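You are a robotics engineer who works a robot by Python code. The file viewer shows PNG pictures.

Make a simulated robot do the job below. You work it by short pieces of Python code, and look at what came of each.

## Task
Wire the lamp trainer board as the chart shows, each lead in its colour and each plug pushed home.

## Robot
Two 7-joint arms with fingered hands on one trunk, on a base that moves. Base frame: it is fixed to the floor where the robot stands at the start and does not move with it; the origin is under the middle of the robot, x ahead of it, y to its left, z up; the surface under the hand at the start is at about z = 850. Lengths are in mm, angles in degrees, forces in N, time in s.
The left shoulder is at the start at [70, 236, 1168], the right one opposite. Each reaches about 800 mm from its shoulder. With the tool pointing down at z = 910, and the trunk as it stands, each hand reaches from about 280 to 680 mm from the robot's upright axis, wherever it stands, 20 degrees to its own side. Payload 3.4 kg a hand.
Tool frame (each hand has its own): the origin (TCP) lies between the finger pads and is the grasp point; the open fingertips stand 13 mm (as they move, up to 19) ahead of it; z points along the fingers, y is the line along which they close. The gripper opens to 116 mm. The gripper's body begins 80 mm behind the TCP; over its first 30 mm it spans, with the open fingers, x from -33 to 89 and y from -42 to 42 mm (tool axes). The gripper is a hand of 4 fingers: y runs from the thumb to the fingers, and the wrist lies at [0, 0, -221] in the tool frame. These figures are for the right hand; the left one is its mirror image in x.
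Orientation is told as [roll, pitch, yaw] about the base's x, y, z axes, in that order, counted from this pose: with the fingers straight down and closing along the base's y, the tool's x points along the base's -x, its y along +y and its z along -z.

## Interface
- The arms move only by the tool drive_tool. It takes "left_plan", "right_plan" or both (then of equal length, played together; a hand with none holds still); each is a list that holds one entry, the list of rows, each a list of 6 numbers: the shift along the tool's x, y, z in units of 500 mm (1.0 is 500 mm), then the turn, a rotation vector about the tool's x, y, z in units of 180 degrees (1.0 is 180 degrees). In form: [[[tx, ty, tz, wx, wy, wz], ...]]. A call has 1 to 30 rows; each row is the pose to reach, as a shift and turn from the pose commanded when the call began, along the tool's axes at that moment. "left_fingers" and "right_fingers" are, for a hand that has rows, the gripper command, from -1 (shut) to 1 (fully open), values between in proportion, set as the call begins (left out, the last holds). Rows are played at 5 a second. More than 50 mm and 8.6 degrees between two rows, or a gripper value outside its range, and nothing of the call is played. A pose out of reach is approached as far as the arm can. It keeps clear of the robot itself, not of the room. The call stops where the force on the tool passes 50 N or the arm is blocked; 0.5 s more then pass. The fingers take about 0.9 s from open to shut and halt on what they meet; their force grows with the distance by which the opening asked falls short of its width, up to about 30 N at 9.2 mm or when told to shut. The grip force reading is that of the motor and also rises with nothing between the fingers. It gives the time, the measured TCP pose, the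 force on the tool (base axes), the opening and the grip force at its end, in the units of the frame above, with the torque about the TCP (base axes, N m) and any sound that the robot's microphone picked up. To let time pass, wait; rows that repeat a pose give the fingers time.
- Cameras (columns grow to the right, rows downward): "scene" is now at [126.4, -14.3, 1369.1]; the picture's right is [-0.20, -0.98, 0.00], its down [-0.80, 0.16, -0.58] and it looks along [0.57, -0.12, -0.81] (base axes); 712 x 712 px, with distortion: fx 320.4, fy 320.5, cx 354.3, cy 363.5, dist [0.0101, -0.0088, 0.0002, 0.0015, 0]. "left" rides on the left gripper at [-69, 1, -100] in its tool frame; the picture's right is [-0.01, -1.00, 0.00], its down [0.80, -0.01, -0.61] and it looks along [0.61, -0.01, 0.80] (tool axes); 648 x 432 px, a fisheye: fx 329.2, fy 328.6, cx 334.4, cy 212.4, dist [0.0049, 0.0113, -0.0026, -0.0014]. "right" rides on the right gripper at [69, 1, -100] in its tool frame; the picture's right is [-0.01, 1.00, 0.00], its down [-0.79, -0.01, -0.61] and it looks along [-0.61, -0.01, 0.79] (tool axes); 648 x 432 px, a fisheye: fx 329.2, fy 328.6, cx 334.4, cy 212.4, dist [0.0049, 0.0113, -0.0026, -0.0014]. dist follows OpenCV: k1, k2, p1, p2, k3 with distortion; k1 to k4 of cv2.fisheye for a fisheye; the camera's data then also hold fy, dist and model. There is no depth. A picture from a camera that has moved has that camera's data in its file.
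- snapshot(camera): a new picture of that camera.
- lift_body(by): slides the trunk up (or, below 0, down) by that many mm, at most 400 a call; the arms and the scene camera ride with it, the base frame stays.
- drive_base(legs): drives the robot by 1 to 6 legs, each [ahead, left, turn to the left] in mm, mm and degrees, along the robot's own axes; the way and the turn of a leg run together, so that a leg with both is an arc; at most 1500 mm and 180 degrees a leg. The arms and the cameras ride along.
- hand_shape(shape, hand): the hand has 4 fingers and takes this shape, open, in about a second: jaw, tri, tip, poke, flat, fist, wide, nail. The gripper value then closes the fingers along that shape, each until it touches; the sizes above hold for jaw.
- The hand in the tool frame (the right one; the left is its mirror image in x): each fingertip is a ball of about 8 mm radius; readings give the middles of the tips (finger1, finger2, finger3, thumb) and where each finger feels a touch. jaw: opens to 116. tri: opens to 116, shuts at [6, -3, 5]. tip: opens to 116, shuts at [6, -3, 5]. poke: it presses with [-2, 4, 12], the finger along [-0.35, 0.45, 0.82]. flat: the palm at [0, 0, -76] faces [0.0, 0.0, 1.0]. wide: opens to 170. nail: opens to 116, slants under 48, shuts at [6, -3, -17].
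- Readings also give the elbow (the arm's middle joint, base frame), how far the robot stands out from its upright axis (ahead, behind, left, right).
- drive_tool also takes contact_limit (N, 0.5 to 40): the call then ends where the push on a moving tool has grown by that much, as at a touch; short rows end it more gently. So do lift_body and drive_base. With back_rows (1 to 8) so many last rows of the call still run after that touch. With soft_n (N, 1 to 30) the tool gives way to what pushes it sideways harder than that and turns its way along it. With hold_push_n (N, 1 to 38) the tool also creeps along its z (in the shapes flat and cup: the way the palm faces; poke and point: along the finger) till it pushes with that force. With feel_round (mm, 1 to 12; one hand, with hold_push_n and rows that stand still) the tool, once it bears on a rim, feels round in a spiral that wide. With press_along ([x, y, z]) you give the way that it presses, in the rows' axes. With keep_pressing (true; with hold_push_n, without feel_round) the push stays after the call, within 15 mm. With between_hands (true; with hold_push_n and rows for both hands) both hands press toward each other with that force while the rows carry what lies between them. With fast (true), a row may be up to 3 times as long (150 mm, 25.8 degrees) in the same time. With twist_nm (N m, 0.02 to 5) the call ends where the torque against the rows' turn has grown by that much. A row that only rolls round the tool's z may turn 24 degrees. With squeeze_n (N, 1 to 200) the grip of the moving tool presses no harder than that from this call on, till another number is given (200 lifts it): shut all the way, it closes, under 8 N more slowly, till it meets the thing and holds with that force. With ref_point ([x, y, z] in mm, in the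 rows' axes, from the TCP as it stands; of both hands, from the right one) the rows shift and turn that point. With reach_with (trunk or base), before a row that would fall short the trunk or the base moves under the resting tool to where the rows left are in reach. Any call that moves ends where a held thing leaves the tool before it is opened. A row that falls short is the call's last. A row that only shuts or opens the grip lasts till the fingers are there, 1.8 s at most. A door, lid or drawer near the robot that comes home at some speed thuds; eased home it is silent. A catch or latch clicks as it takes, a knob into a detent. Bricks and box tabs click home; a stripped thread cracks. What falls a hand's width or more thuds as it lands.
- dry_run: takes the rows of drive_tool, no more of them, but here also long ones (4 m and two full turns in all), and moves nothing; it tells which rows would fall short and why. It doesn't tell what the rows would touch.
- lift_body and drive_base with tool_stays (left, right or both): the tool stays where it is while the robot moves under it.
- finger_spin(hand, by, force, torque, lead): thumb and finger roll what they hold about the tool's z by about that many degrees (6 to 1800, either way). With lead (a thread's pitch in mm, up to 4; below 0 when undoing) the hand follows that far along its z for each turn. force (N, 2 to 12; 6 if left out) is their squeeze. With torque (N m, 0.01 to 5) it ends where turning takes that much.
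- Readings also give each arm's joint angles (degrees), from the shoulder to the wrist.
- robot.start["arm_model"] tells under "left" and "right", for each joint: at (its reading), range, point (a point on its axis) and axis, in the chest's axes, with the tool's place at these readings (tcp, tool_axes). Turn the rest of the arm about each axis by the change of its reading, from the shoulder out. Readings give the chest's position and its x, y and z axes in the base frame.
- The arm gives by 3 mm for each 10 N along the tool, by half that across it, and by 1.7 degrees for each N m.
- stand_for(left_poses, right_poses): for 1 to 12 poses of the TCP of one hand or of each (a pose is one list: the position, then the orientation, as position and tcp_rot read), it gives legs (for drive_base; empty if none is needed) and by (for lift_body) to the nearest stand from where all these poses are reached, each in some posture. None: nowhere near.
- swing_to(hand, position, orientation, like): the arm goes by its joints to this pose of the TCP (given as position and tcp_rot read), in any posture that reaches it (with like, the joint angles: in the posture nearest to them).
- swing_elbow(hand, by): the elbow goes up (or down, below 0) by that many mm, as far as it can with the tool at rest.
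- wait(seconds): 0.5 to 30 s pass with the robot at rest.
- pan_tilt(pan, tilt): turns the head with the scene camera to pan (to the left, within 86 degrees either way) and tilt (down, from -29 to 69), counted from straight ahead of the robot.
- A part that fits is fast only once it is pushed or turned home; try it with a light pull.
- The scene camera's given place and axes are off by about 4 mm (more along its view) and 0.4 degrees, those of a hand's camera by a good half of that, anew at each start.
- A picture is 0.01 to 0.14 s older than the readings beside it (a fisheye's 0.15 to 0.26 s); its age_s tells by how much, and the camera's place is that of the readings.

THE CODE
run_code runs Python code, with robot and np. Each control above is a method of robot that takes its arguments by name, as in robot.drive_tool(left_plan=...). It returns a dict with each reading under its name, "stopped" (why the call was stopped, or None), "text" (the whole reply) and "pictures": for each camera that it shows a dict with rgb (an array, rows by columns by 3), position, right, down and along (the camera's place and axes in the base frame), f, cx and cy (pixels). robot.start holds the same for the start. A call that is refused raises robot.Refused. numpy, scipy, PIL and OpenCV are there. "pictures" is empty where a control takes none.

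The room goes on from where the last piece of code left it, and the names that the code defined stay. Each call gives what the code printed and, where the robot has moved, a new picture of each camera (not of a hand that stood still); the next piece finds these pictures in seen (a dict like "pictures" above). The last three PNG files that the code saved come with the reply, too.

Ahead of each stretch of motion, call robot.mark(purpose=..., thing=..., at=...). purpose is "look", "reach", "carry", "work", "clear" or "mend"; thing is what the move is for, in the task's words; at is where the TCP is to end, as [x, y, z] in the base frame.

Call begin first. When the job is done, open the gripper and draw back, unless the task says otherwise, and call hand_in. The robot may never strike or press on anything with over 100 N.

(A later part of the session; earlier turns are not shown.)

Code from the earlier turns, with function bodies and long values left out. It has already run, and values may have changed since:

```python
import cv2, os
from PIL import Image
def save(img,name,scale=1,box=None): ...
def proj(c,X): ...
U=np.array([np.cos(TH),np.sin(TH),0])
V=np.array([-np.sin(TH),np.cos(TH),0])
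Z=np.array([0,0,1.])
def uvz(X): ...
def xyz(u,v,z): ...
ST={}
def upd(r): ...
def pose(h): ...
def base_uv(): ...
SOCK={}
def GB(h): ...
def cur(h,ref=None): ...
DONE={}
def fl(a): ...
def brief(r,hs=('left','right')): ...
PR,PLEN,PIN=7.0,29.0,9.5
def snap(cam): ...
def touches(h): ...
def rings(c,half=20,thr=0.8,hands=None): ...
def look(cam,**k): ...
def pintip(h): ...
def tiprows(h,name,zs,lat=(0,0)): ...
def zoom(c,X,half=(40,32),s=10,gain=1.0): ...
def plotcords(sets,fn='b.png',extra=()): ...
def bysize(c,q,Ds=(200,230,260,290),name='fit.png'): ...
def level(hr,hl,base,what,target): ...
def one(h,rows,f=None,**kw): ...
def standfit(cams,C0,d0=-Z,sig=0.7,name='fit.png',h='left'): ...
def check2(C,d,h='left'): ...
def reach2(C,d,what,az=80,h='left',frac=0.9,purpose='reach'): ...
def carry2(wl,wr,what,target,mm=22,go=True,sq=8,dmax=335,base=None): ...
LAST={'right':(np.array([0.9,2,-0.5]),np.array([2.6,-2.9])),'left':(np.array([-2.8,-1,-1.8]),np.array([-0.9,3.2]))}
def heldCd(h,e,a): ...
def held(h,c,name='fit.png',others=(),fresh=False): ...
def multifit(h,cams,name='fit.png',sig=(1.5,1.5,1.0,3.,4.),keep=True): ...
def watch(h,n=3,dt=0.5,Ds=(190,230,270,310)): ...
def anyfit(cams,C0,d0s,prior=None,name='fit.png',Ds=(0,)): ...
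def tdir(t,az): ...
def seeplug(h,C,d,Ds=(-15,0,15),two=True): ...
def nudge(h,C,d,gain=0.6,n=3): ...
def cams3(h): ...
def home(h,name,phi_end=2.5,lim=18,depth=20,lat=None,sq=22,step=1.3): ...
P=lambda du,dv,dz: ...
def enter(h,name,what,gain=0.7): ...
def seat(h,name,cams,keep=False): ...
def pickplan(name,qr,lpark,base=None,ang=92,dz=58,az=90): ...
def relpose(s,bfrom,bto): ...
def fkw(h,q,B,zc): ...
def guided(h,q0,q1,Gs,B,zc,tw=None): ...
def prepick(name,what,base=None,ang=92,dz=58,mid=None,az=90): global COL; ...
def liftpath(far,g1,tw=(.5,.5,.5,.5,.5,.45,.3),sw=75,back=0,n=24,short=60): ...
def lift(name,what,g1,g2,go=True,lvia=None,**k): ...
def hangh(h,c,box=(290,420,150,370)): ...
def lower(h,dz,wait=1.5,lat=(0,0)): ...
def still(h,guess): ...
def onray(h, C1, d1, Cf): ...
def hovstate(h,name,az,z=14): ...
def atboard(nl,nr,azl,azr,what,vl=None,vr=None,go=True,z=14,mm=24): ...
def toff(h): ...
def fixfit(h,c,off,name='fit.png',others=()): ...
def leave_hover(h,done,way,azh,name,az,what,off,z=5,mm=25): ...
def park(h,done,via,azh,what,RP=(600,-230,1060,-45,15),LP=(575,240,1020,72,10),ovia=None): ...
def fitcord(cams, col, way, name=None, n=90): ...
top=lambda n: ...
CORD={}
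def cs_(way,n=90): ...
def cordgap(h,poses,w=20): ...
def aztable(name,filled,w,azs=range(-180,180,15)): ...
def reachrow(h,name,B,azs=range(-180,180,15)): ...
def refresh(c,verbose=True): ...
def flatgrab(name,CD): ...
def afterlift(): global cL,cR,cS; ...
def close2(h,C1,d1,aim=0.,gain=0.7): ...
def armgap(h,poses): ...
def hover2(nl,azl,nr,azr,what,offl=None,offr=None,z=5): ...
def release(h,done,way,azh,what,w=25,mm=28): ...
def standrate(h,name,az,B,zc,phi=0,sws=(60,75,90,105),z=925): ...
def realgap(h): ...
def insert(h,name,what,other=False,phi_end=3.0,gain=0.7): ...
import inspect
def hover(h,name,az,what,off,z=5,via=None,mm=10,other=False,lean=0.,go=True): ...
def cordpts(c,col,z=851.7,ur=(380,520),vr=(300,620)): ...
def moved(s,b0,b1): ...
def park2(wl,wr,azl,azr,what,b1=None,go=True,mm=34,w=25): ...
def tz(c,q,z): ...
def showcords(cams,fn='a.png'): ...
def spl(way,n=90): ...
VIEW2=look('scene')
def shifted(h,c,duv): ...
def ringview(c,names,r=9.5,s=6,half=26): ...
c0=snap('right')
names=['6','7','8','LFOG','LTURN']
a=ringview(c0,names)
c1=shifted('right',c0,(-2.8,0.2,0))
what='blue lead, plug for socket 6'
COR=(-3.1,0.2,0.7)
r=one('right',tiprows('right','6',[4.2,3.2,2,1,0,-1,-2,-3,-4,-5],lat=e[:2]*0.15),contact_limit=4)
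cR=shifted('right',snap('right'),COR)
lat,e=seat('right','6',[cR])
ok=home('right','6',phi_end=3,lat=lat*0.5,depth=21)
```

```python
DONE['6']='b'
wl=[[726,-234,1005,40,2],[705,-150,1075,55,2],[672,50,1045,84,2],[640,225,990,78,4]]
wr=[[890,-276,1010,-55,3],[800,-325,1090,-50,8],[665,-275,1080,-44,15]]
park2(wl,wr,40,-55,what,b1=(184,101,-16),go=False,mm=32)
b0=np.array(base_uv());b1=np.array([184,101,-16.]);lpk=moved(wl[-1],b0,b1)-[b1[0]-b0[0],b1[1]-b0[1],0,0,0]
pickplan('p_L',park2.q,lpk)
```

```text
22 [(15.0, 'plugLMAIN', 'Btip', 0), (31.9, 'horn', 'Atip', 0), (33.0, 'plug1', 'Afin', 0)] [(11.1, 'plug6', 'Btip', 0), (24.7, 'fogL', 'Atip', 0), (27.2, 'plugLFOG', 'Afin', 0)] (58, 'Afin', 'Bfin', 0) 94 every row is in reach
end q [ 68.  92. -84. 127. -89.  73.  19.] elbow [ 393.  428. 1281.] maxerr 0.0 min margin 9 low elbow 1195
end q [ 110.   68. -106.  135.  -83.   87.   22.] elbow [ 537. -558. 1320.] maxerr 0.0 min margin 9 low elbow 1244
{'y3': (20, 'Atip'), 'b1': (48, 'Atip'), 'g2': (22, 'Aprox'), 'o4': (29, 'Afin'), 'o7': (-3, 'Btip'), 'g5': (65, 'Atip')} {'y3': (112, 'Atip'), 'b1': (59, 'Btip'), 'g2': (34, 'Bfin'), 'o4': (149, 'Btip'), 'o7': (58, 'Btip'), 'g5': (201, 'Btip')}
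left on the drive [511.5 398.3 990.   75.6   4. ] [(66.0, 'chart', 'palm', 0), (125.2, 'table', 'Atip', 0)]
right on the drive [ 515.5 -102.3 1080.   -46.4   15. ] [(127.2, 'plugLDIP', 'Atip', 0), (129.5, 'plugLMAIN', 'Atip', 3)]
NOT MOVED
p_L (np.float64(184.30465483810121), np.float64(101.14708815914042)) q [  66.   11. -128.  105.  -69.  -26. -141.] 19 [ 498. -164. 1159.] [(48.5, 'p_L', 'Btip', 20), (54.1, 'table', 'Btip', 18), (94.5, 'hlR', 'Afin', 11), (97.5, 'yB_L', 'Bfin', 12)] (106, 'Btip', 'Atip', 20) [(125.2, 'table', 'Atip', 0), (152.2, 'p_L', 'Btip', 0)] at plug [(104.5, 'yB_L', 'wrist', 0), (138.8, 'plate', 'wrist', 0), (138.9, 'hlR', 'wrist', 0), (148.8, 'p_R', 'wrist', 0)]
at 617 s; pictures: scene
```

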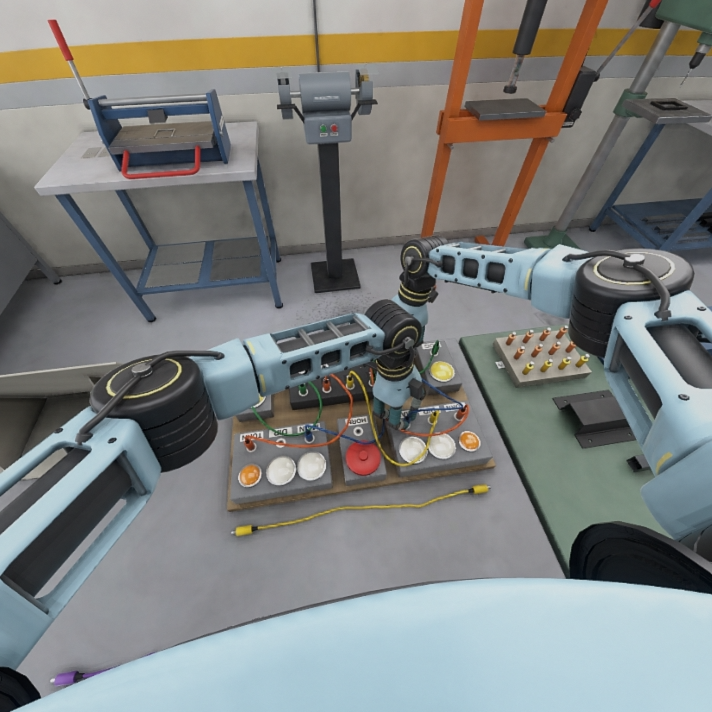

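```python
what='blue lead, plugs in 6 and LEFT MAIN'
if park2(wl,wr,40,-55,what,mm=30):
    cS=look('scene');cL=look('left');cR=look('right');VIEW4=(cS,cR,cL);save(cS['rgb'],'s.png',4,(220,320,520,530));print(realgap('left'))
```

```text
23 [(14.7, 'plugLMAIN', 'Btip', 0), (30.5, 'horn', 'Atip', 0), (32.3, 'plug1', 'Afin', 0)] [(10.3, 'plug6', 'Btip', 0), (24.0, 'fogL', 'Atip', 0), (26.6, 'fuse', 'Atip', 0)] (58, 'Afin', 'Bfin', 0) 94 every row is in reach
end q [ 68.  92. -84. 127. -89.  73.  19.] elbow [ 393.  428. 1281.] maxerr 0.0 min margin 9 low elbow 1195
end q [ 110.   68. -106.  135.  -83.   87.   22.] elbow [ 537. -558. 1320.] maxerr 0.0 min margin 9 low elbow 1244
{'y3': (18, 'Atip'), 'b1': (46, 'Atip'), 'g2': (21, 'Aprox'), 'o4': (27, 'Afin'), 'o7': (-6, 'Btip'), 'g5': (65, 'Atip')} {'y3': (112, 'Atip'), 'b1': (58, 'Btip'), 'g2': (33, 'Afin'), 'o4': (149, 'Btip'), 'o7': (57, 'Btip'), 'g5': (201, 'Btip')}
stopped None clock 623.0 base [325.3 -85.7 -13.6] chest z 1286.8
left [640.8 225.9 989.5  78.    3.8] F [-0.6 -0.3  0.4] w 24.9 g 0.1 q [64.8, 91.7, -81.2, 127.3, -88.8, 72.3, 19.4] el [ 393.  428. 1286.] tips [[-19.2, 20.6, 5.6], [19.1, 20.7, 4.7], [19.1, -20.8, 5.3], [-19.1, -20.0, 4.5]]
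right [ 662.2 -275.  1076.4  -43.9   15.5] F [ 0.9 -0.2 -0.1] w 25.6 g 0.0 q [109.3, 69.1, -106.4, 136.3, -84.6, 86.6, 22.4] el [ 533. -558. 1320.] tips [[18.7, 22.2, 5.3], [-19.3, 19.8, 4.9], [-19.5, -21.5, 4.7], [19.2, -21.1, 5.4]]
  > stops so far: 1
scene reg ['8', '9', '10', 'HORN'] [ 0.   0.1 -0. ] [0.01, -0.0, 0.0] res 0.0
left no sockets seen
right reg ['9', '10'] [-4.  -0.1 -0.2] [0.02, 0.06, 0.07] res 0.1
(93, array([ 653.,  288., 1207.]), array([ 393.,  428., 1286.]))
at 623 s; pictures: scene, right, left, s.png
```

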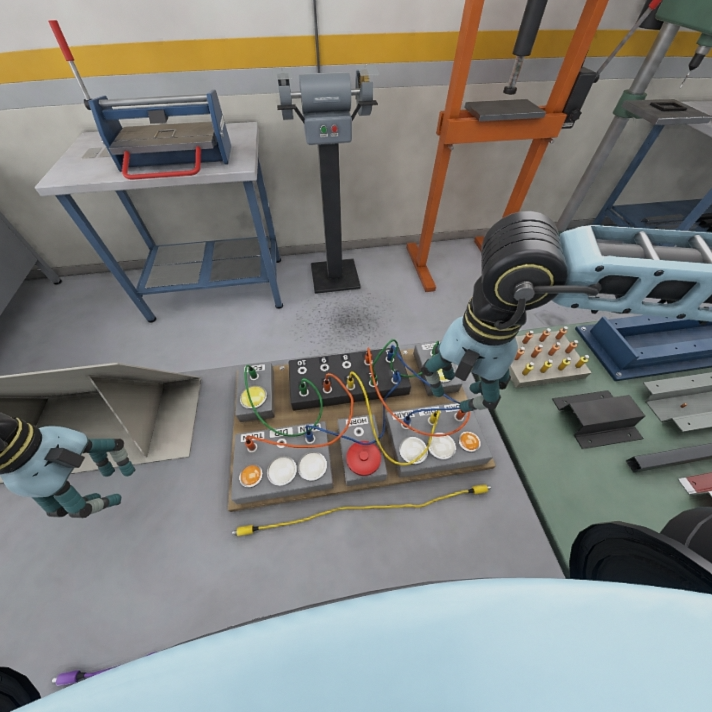

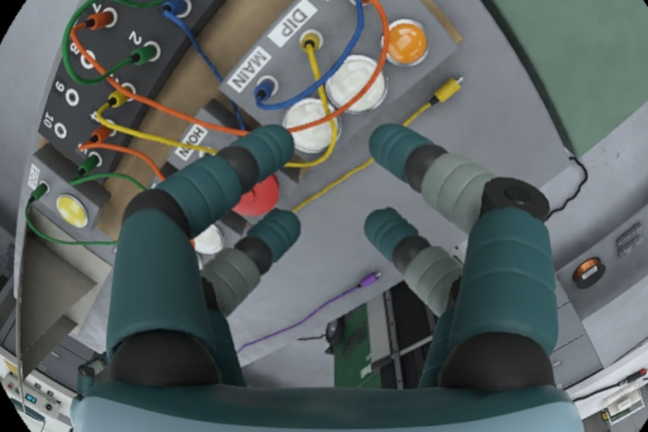

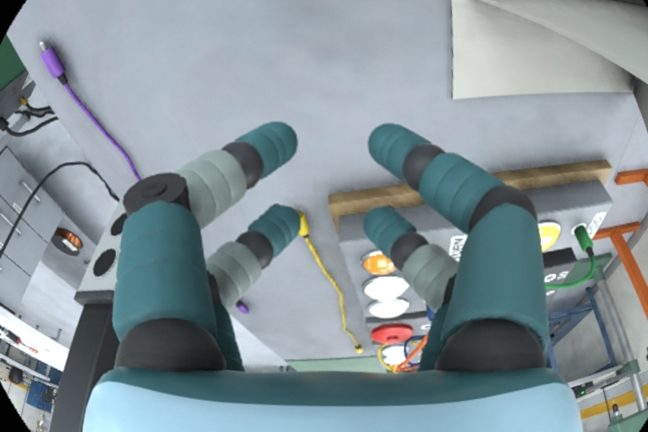

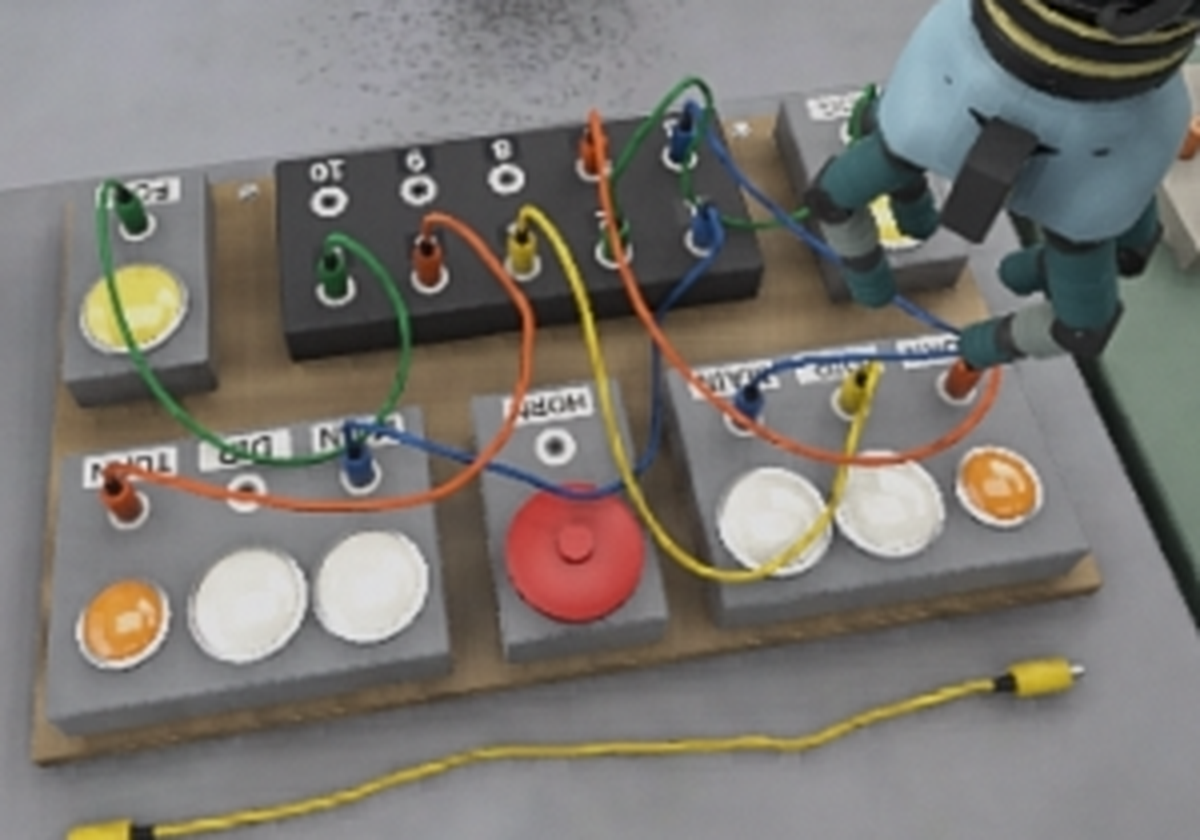

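```python
what='purple lead for 10 and HORN'
CD=prepick('p_L',what)
```

```text
base [185.4 104.9 -15.6]
q [  66.   11. -128.  105.  -70.  -26. -140.] 19 [(48.5, 'p_L', 'Btip', 20), (54.4, 'table', 'Btip', 18), (97.3, 'hlR', 'Afin', 11), (100.0, 'yB_L', 'Bfin', 12)] (109, 'Btip', 'Atip', 20)
stopped None clock 628.5 base [185.4 104.9 -15.6] chest z 1287.6
right [419.5 292.6 914.5  89.9  89.9] F [-0.5  0.5  0.2] w 25.7 g 0.0 q [65.2, 12.3, -127.2, 104.9, -70.1, -25.2, -140.9] el [ 495. -165. 1157.] tips [[18.7, 22.2, 5.3], [-19.3, 19.8, 4.9], [-18.9, -21.6, 3.8], [19.2, -21.1, 5.4]]
  > stops so far: 1
plug [420.2 321.4 857. ] az 89.7 ([43], 8.2)
at 628 s; pictures: scene, right, left, fit.png
```

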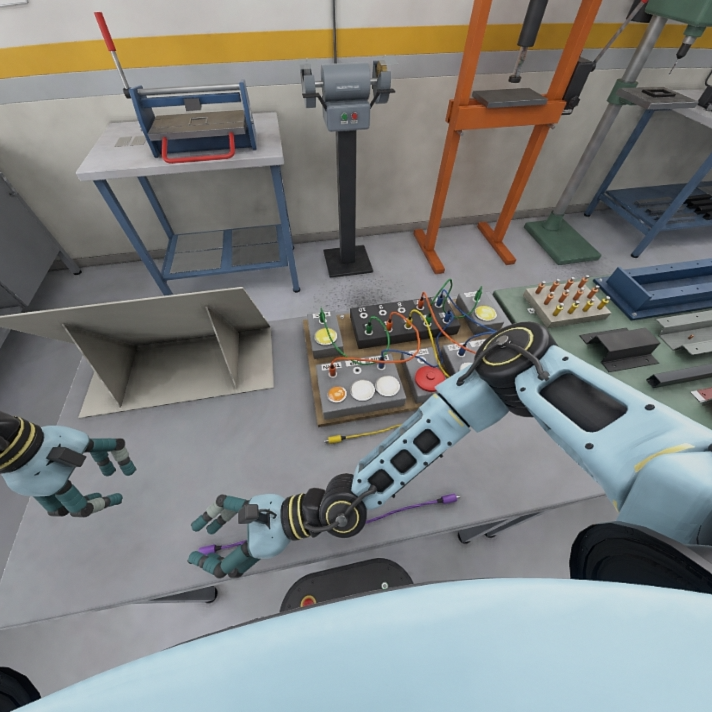

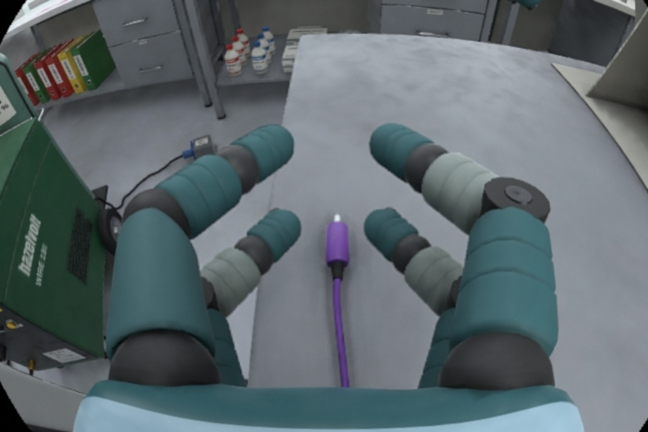

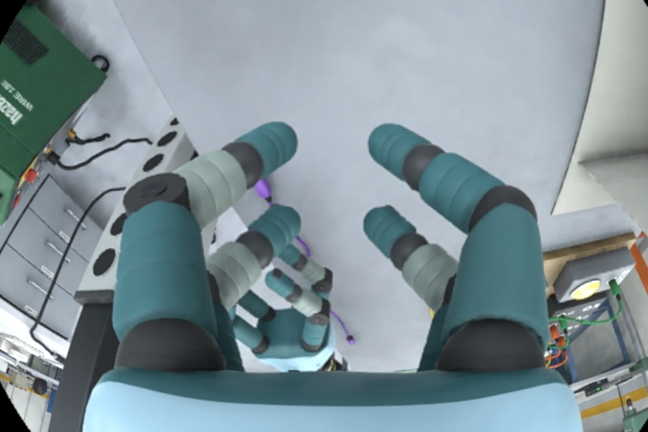

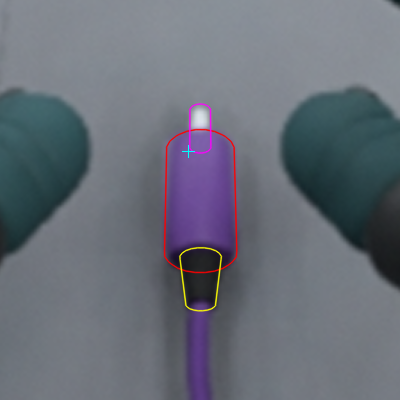

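```python
C,d,ok=flatgrab('p_L',CD);print(ok,toff('right'))
g1=[500,-108,1246,-60,0];g2=[462,-14,935,85,0]
if ok: lift('p_L',what,g1,g2,back=0,lvia=[505,210,965,82,3],go=False)
```

```text
[(7.0, 'table', 'Btip', 4), (106.7, 'yB_L', 'wrist', 4), (139.2, 'hlR', 'wrist', 4)]
plug [419.4 321.2 857. ] az 90.9 ([36], 6.8)
at [419.6 314.4 865.2  89.8  90.2] want [419.5 315.  857. ]
stopped None clock 633.0 base [185.4 104.9 -15.6] chest z 1287.6
right [422.9 313.6 857.3  90.   90.3] F [0.5 0.7 1.9] w 20.0 g 0.2 q [57.0, 5.3, -128.5, 88.1, -87.0, -26.5, -124.8] el [ 477. -132. 1125.] tips [[19.4, 17.3, 5.4], [-18.9, 17.0, 5.0], [-18.2, -18.2, 4.6], [19.3, -18.8, 3.3]]
  > right_touch: [-, [-24.4, 18.5, 9.2], [-25.1, -18.3, 5.9], -]
  > stops so far: 1
plug [417.2 319.1 857. ] az 90.6 ([37], 7.5)
in hand [-0.1 -2.2 -0.7] [-0.4 -0.8]
stopped None clock 634.5 base [185.4 104.9 -15.6] chest z 1287.6
right [422.9 313.8 857.3  89.9  90.4] F [0.7 0.5 2.8] w 3.9 g 6.6 q [57.0, 5.3, -128.5, 88.0, -87.0, -26.6, -124.9] el [ 475. -134. 1125.] tips [[19.3, 5.7, 2.2], [-18.9, 14.5, 5.0], [-18.7, -12.3, 5.1], [19.1, -5.6, 2.6]]
  > left_mean force: [-0.15, 0.05, 0.08]
  > right_mean force: [0.36, -0.27, 3.53]
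  > right_touch: [-, [-20.3, 10.3, 5.8], [-18.9, -6.9, 5.2], -]
  > stops so far: 1
right held: off -0.9 [-0.8  0.7 -0.1] [ 1.1 -0.6] ([23], 4.8)
True -0.6000000000000014
[(81.1, 'table', 'Btip', 0), (138.6, 'yB_L', 'wrist', 0)] [(67.7, 'table', 'Atip', 27), (89.6, 'yB_L', 'Atip', 24)] (88, 'Btip', 'Atip', 3) end q [  58.   11.  -91.  110. -123.   79.   93.] elbow [ 486.  367. 1142.] maxerr 0.0 min margin 10 low elbow 1142
[[62.0, 9.0, -127.0, 100.0, -72.0, -25.0, -139.0], [72.0, 28.0, -110.0, 119.0, -69.0, -0.0, -118.0], [81.0, 50.0, -94.0, 133.0, -65.0, 25.0, -97.0], [89.0, 69.0, -79.0, 139.0, -62.0, 53.0, -60.0], [92.0, 79.0, -66.0, 135.0, -58.0, 84.0, -10.0]]
[([428, 303, 940, 90, 90], 423), ([451, 253, 1048, 92, 87], 413), ([470, 161, 1126, 83, 77], 386), ([479, 83, 1163, 58, 61], 366), ([485, 29, 1186, 28, 39], 362), ([489, -19, 1200, -1, 19], 360), ([491, -63, 1208, -26, 5], 359), ([495, -106, 1221, -48, 0], 370), ([500, -108, 1246, -60, 0], 395)]
every row is in reach
every row is in reach
NOT MOVED
at 635 s; pictures: scene, right, fit.png, a.png
```

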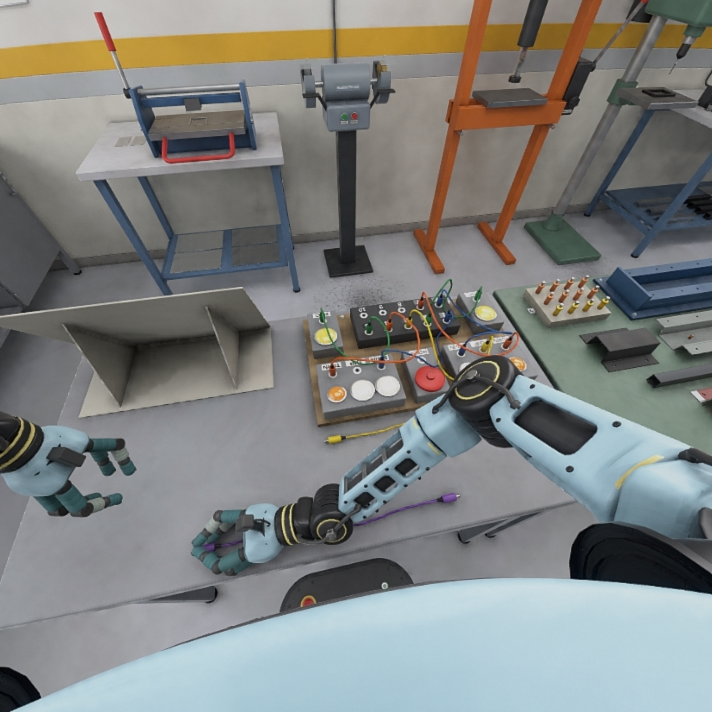

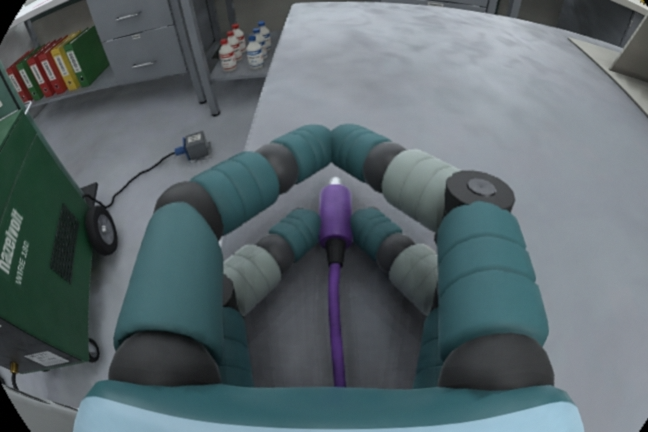

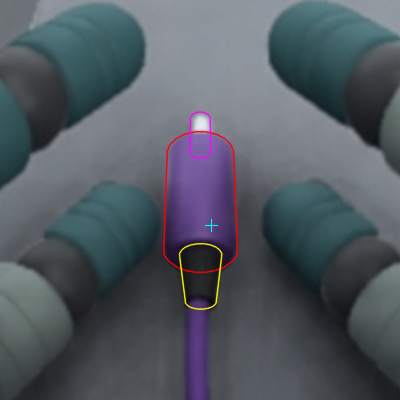

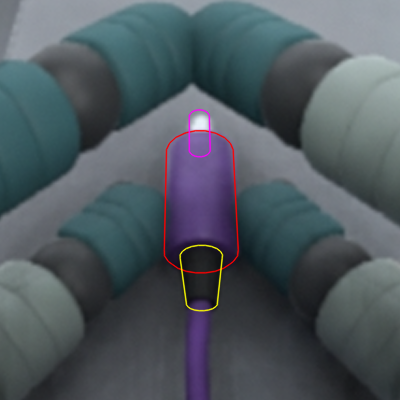

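```python
if lift('p_L',what,g1,g2,back=0,lvia=[505,210,965,82,3]):
    LAST['right']=(LAST['right'][0],np.array([9.,0]));o=afterlift();print(toff('right'))
```

```text
[(81.1, 'table', 'Btip', 0), (138.6, 'yB_L', 'wrist', 0)] [(67.7, 'table', 'Atip', 27), (89.6, 'yB_L', 'Atip', 24)] (88, 'Btip', 'Atip', 3) end q [  58.   11.  -91.  110. -123.   79.   93.] elbow [ 486.  367. 1142.] maxerr 0.0 min margin 10 low elbow 1142
[[62.0, 9.0, -127.0, 100.0, -72.0, -25.0, -139.0], [72.0, 28.0, -110.0, 119.0, -69.0, -0.0, -118.0], [81.0, 50.0, -94.0, 133.0, -65.0, 25.0, -97.0], [89.0, 69.0, -79.0, 139.0, -62.0, 53.0, -60.0], [92.0, 79.0, -66.0, 135.0, -58.0, 84.0, -10.0]]
[([428, 303, 940, 90, 90], 423), ([451, 253, 1048, 92, 87], 413), ([470, 161, 1126, 83, 77], 386), ([479, 83, 1163, 58, 61], 366), ([485, 29, 1186, 28, 39], 362), ([489, -19, 1200, -1, 19], 360), ([491, -63, 1208, -26, 5], 359), ([495, -106, 1221, -48, 0], 370), ([500, -108, 1246, -60, 0], 395)]
every row is in reach
every row is in reach
stopped None clock 641.6 base [185.4 104.9 -15.6] chest z 1288.1
left [464.9 -15.8 934.1  85.1  -0.1] F [-0.2  0.5 -1. ] w 24.9 g 0.0 q [57.7, 11.0, -90.6, 109.3, -122.9, 78.9, 92.1] el [ 482.  366. 1140.] tips [[-19.2, 20.6, 5.6], [19.1, 20.7, 4.7], [19.1, -20.8, 5.3], [-19.1, -20.0, 4.5]]
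right [ 500.5 -109.7 1244.7  -59.9    0.2] F [-0.  -0.6 -0.1] w 3.6 g 8.2 q [130.3, 72.9, -99.9, 121.7, -50.5, 101.6, 25.7] el [ 340. -382. 1356.] tips [[18.8, 4.4, 3.8], [-18.5, 12.7, 5.5], [-18.7, -12.3, 5.1], [19.1, -5.6, 2.6]]
  > right_touch: [-, [-17.5, 8.9, 5.3], [-19.4, -5.9, 4.6], -]
  > stops so far: 1
right held: off 0.8 [ 0.6  0.5 -1.1] [ 6.6 -2.8] ([31], 17.4)
[ 438.5 -112.6  890. ] [ -2.9  10.7 -99.4] ([43], 10.8)
tip [ 437.9 -110.2  867.7]
[478.9 -39.4 895.9] [  8.2   2.  -99.6] ([30], 4.7)
tip [480.7 -38.9 873.5]
0.5500000000000007
at 643 s; pictures: scene, right, left, b.png, fit.png
```

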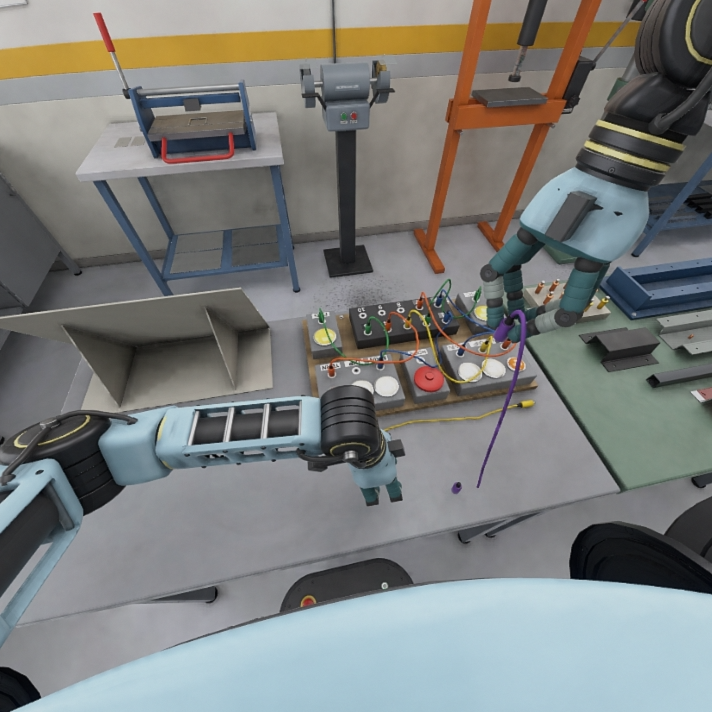

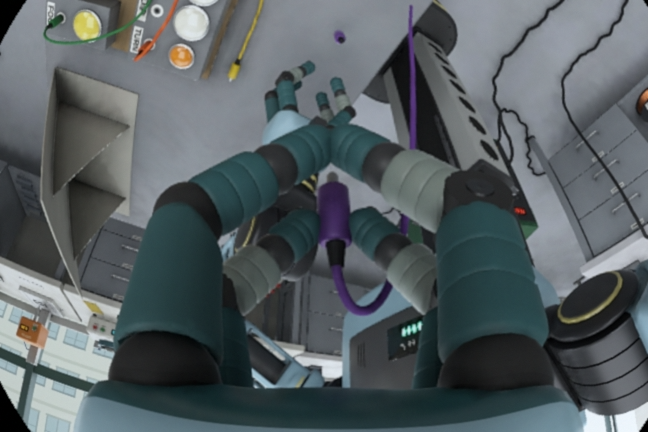

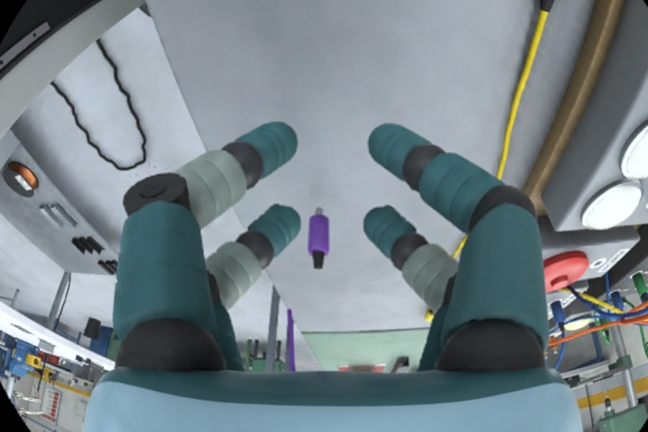

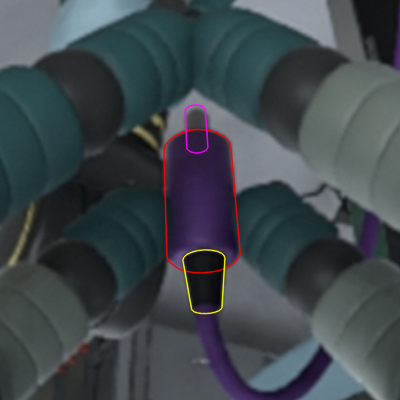

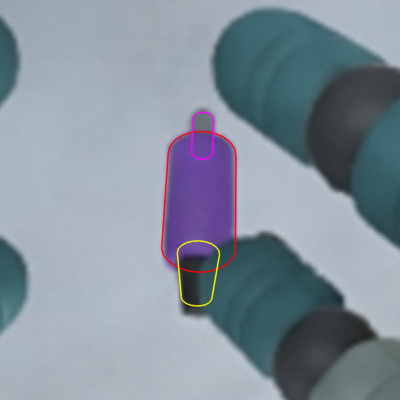

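```python
robot.mark(purpose='carry',thing=what,at=fl(pose('right')[0]-Z*19))
p,R=pose('right');r=one('right',[(p-Z*z,R) for z in (4,8,11,13,14.5,15.5,16.3,17,17.6,18.2,18.7,19.2,19.2)]);print(cur('right',-60),touches('right'));upd(robot.wait(seconds=1.5))
cL,cS,q,mv=still('left',xyz(452,-100,872));print(mv)
C,d=bysize(cL,q,name=None);Cf,df=standfit([cL,cS],C,d)
```

```text
[ 501.5 -106.3 1227.2  -59.9    0.2] [None, array([-17.5,   7. ,   4.9]), array([-19.1,  -5.9,   5.6]), None]
648.5 [[363.2, 202.7], [307.6, 259.0]]
79.12679697801497
[ 431.8 -150.8  873.5] [ -5.   -1.6 -99.9] ([43], 11.3)
plug [ 431.5 -152.4  872.5] lean [-2.9 -0.2] tip z 850.1 ([43, 0], 11.5)
at 649 s; pictures: scene, right, fit.png
```

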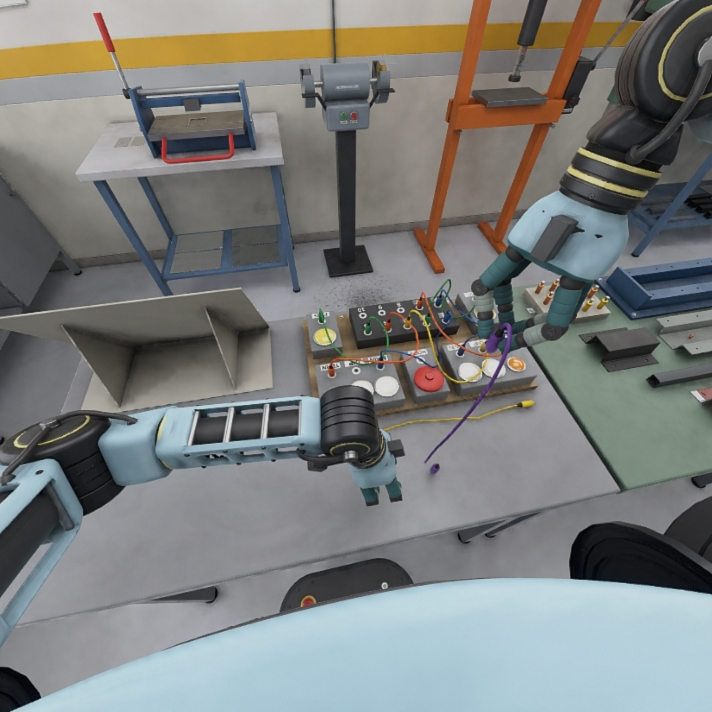

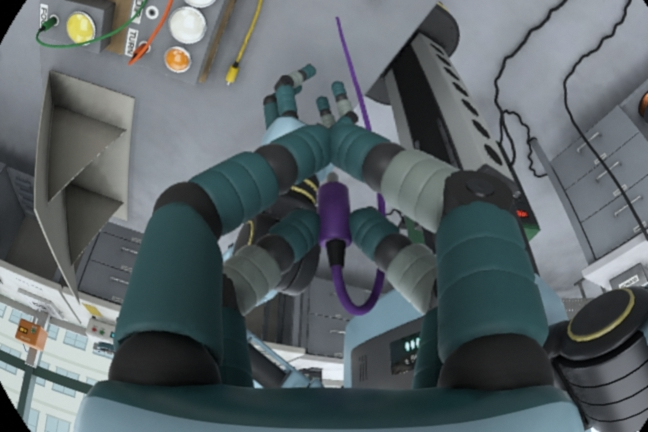

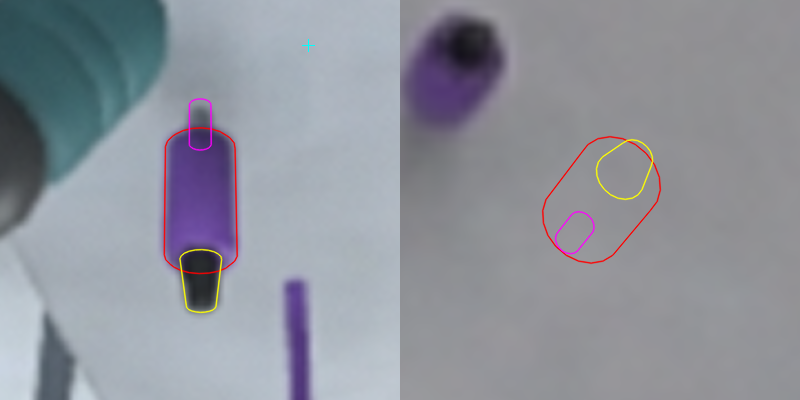

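```python
p,R=pose('right');r=one('right',[(p-Z*z,R) for z in (1,2,3,3)]);print(cur('right',-60),touches('right'));upd(robot.wait(seconds=2))
cL,cS,q,mv=still('left',xyz(455,-100,872));print(mv)
C,d=bysize(cL,q,name=None);Cf,df=standfit([cL,cS],C,d)
```

```text
[ 500.7 -107.2 1222.8  -59.9    0.2] [None, array([-17.7,   7.4,   5. ]), array([-18.6,  -5.7,   4.9]), None]
656.6 [[317.6, 227.7], [318.0, 226.0]]
1.7464249196572816
[ 445.8 -107.8  869.8] [ -1.    7.2 -99.7] ([43], 9.4)
plug [ 445.9 -106.1  871.1] lean [-0.9  2.8] tip z 848.6 ([43, 35], 28.3)
at 657 s; pictures: scene, right, fit.png
```

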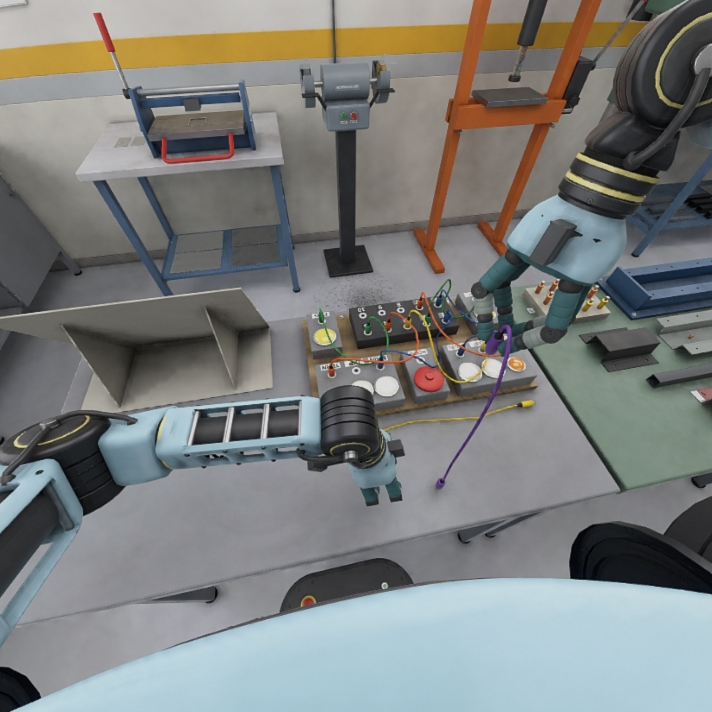

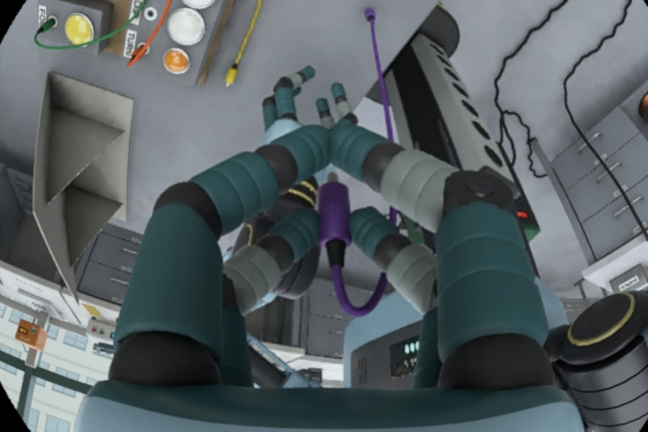

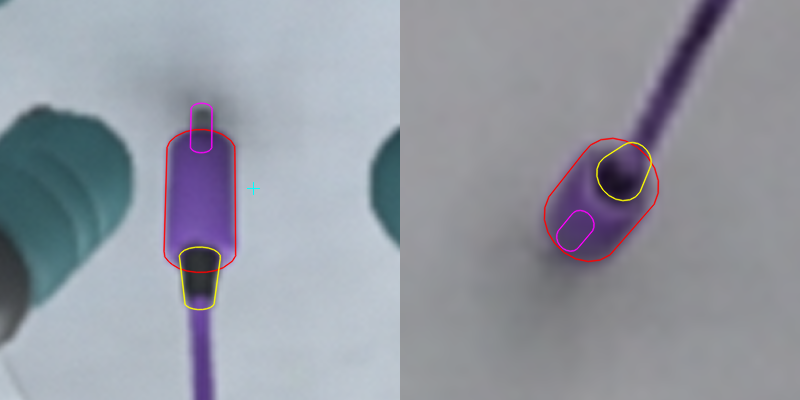

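```python
cL,cS,q,mv=still('left',Cf);print(mv);Cf,df=standfit([cL,cS],Cf,df)
if mv<1.5:
    C1,d1=reach2(Cf,df,what,az=85,frac=0.8)
    C1,d1=check2(C1,d1)
```

```text
657.1 [[318.1, 226.3], [318.1, 226.2]]
0.10000000000002274
plug [ 445.9 -106.1  871.2] lean [-1.   3.2] tip z 848.7 ([43, 34], 26.7)
7 [(12.4, 'table', 'Atip', 6), (104.1, 'yB_L', 'Afin', 0), (108.3, 'hlR', 'Afin', 1)]
stopped None clock 658.7 base [185.4 104.9 -15.6] chest z 1288.0
left [ 445.5 -105.4  880.5   84.8    2.6] F [0.7 0.9 0. ] w 24.9 g 0.1 q [52.6, -10.0, -95.3, 83.6, -125.8, 75.4, 90.5] el [ 461.  266. 1128.] tips [[-19.2, 20.6, 5.6], [19.1, 20.7, 4.7], [19.1, -20.8, 5.3], [-19.1, -20.0, 4.5]]
  > right_touch: [-, [-17.8, 7.7, 4.8], [-19.4, -6.2, 5.0], -]
  > stops so far: 1
plug [ 446.7 -107.5  871.6] lean [-0.9  2. ] tip z 849.1 ([43], 11.3)
in hand [-2.2 -2.8  1.6] [-0.7 -0. ] | by table height [-1.3 -2.8  0.9] | by size [-2.3 -2.8  1.7] | by first view [-1.1 -1.9  2.1]
plug [ 446.7 -107.7  871.3] lean [-0.8  2.2] tip z 848.9 ([43], 9.1)
in hand [-2.4 -2.8  1.8] [-0.5 -0.1] | by table height [-1.3 -2.8  0.9] | by size [-2.7 -2.8  2.1] | by first view [-2.2 -2.8  1.6]
at 659 s; pictures: scene, left, fit.png
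```

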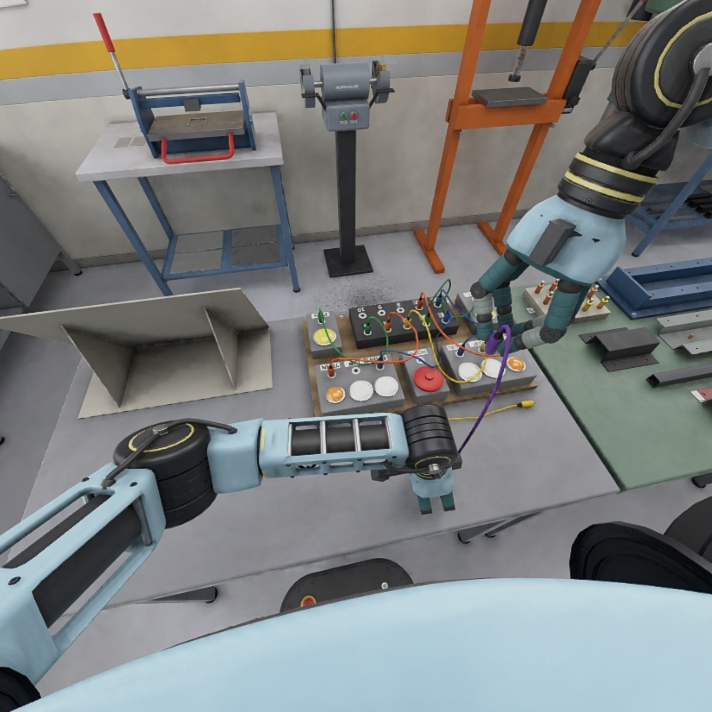

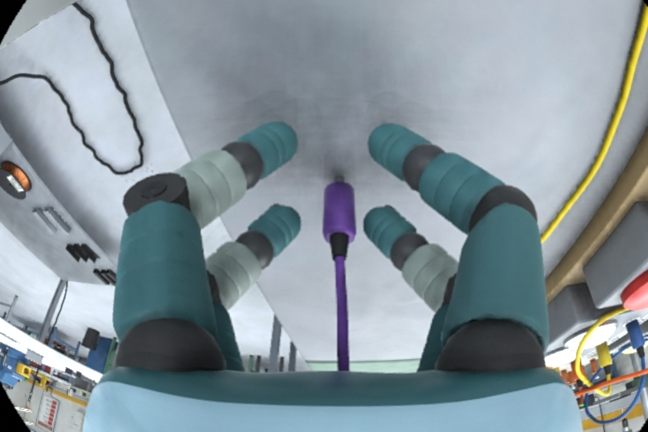

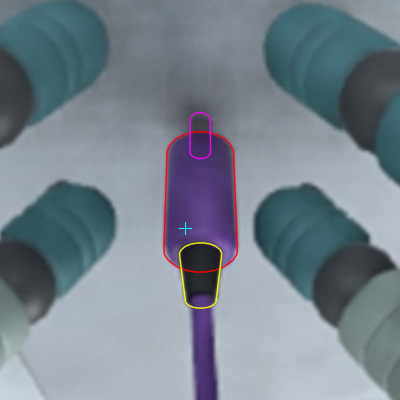

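```python
nudge('left',C1,d1,gain=0.7,n=4);C1,d1=check2(C1,d1);C1,d1=check2(C1,d1)
```

```text
shift [ 2.6 -2.4 -1.7]
moved [ 2.  -1.6 -0.6]
plug [ 446.  -104.8  872.3] lean [-0.9  1.9] tip z 849.8 ([43], 11.3)
in hand [ 0.2 -0.8  0.3] [-0.7  0.1] | by table height [ 0.2 -0.8  0.4] | by size [ 0.1 -0.8  0.4] | by first view [-2.6 -1.8  1.2]
plug [ 446.  -104.9  872.3] lean [-0.9  1.9] tip z 849.8 ([43], 10.2)
in hand [ 0.1 -0.8  0.4] [-0.7  0. ] | by table height [ 0.2 -0.8  0.4] | by size [ 0.2 -0.8  0.4] | by first view [ 0.2 -0.8  0.3]
at 660 s; pictures: scene, fit.png
```

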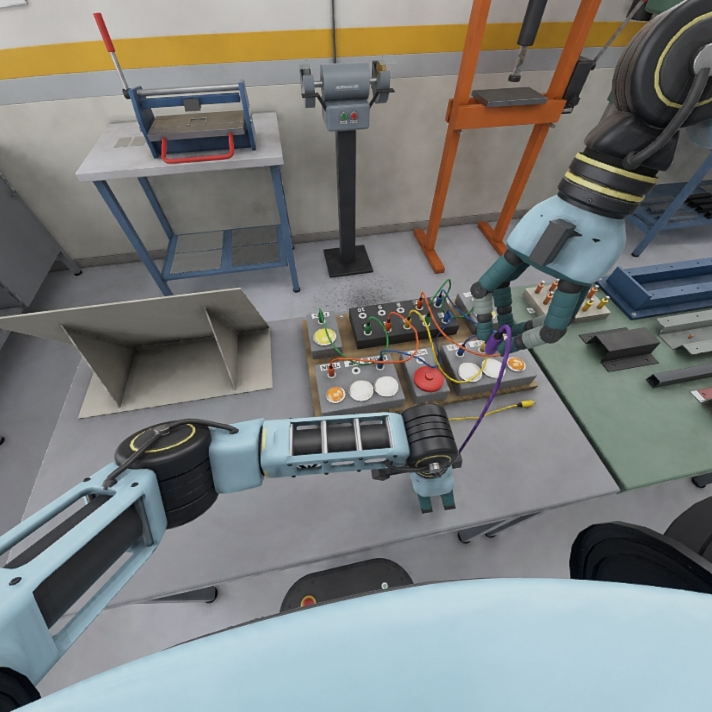

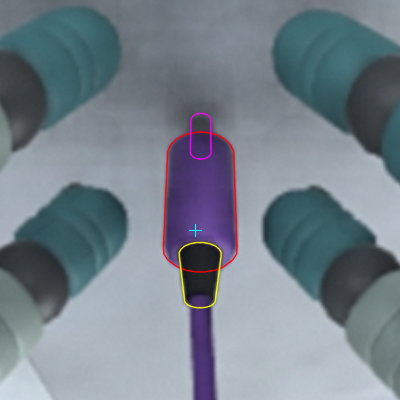

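```python
cL=close2('left',C1,d1,aim=0.,gain=0.0);print(toff('left'),toff('right'))
```

```text
stopped None clock 661.6 base [185.4 104.9 -15.6] chest z 1288.0
left [ 446.2 -107.1  879.8   84.9    2.5] F [-0.3  0.5 -0.3] w 3.8 g 5.6 q [52.5, -10.2, -95.3, 82.9, -125.8, 75.1, 90.0] el [ 457.  266. 1131.] tips [[-19.3, 5.0, 3.7], [18.5, 12.3, 4.4], [19.1, -14.6, 4.0], [-18.6, -6.6, 3.8]]
  > left_mean force: [-0.08, 0.09, 0.09]
  > left_touch: [-, [17.7, 5.5, 4.5], [17.6, -8.1, 4.2], -]
  > right_mean force: [0.11, 0.05, -0.24]
  > right_touch: [-, [-17.8, 7.9, 5.0], [-18.7, -5.6, 5.2], -]
  > stops so far: 1
left held: off 2.0 [ 1.4 -0.5 -1.1] [-1.8  0.3] ([29], 13.5)
1.3500000000000014 0.75
at 662 s; pictures: scene, left, a.png
```

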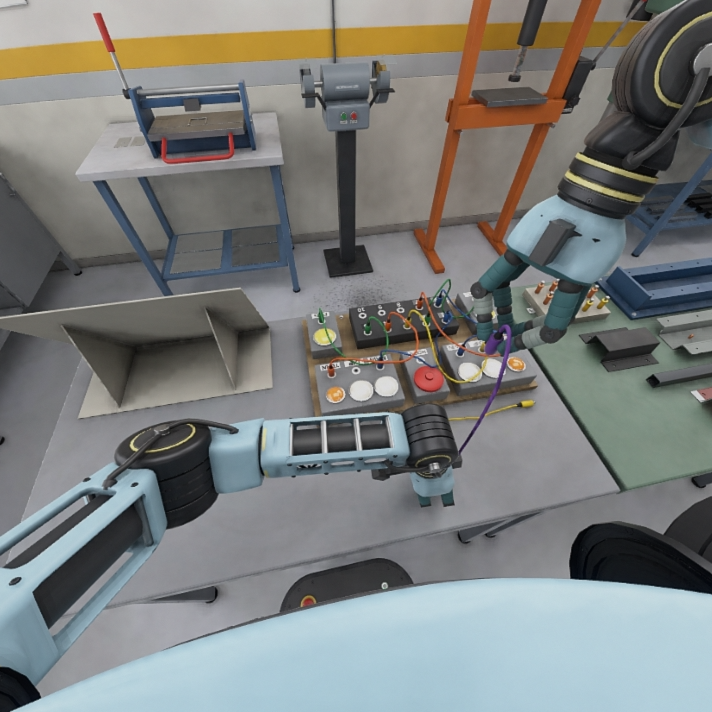

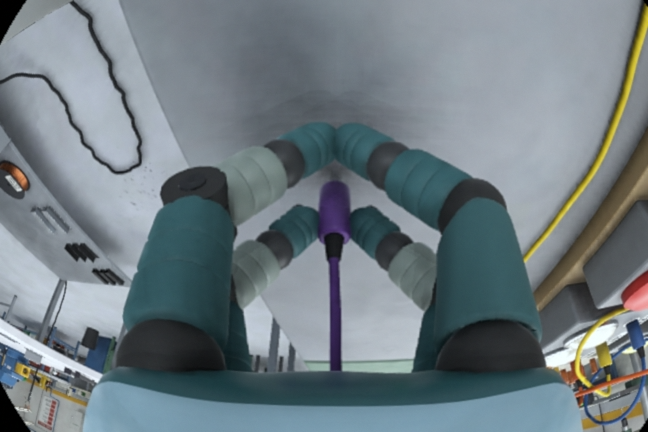

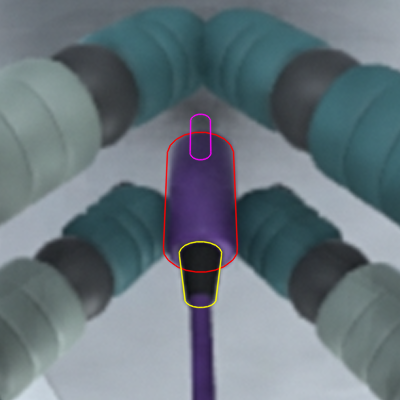

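```python
cS=look('scene');VIEW5=cS;idx=[0,8,16,24,33,41,49,57,65,73,81,89];OLD=dict(CORD)
for k in('o4','y3','b1','g5'):
    CORD[k]=fitcord([VIEW4[0],cS,VIEW2],k[0],OLD[k][idx])
showcords([VIEW4[0],cS]);plotcords(list(CORD.values()))
```

```text
scene reg ['8', '9', '10', 'RDIP'] [ 0.   0.3 -0. ] [0.02, -0.01, 0.01] res 0.0
o len 387 [[814, -98, 937], [804, -103, 968], [775, -123, 968], [738, -137, 963], [700, -129, 967], [671, -104, 974], [659, -67, 981], [664, -28, 986], [680, 9, 982], [698, 38, 965]]
y len 386 [[814, -148, 937], [791, -154, 966], [754, -161, 969], [720, -167, 950], [688, -175, 926], [653, -185, 912], [626, -209, 918], [631, -244, 930], [659, -270, 945], [695, -279, 942]]
b len 404 [[814, -248, 937], [802, -246, 905], [794, -229, 885], [741, -211, 855], [709, -193, 870], [686, -163, 909], [673, -135, 944], [674, -112, 967], [689, -81, 972], [701, -62, 967]]
g len 390 [[814, -48, 937], [803, -62, 955], [774, -79, 941], [754, -80, 927], [721, -52, 909], [716, -13, 907], [743, 31, 924], [772, 47, 939], [817, 58, 963], [851, 59, 958]]
at 662 s; pictures: a.png, b.png
```

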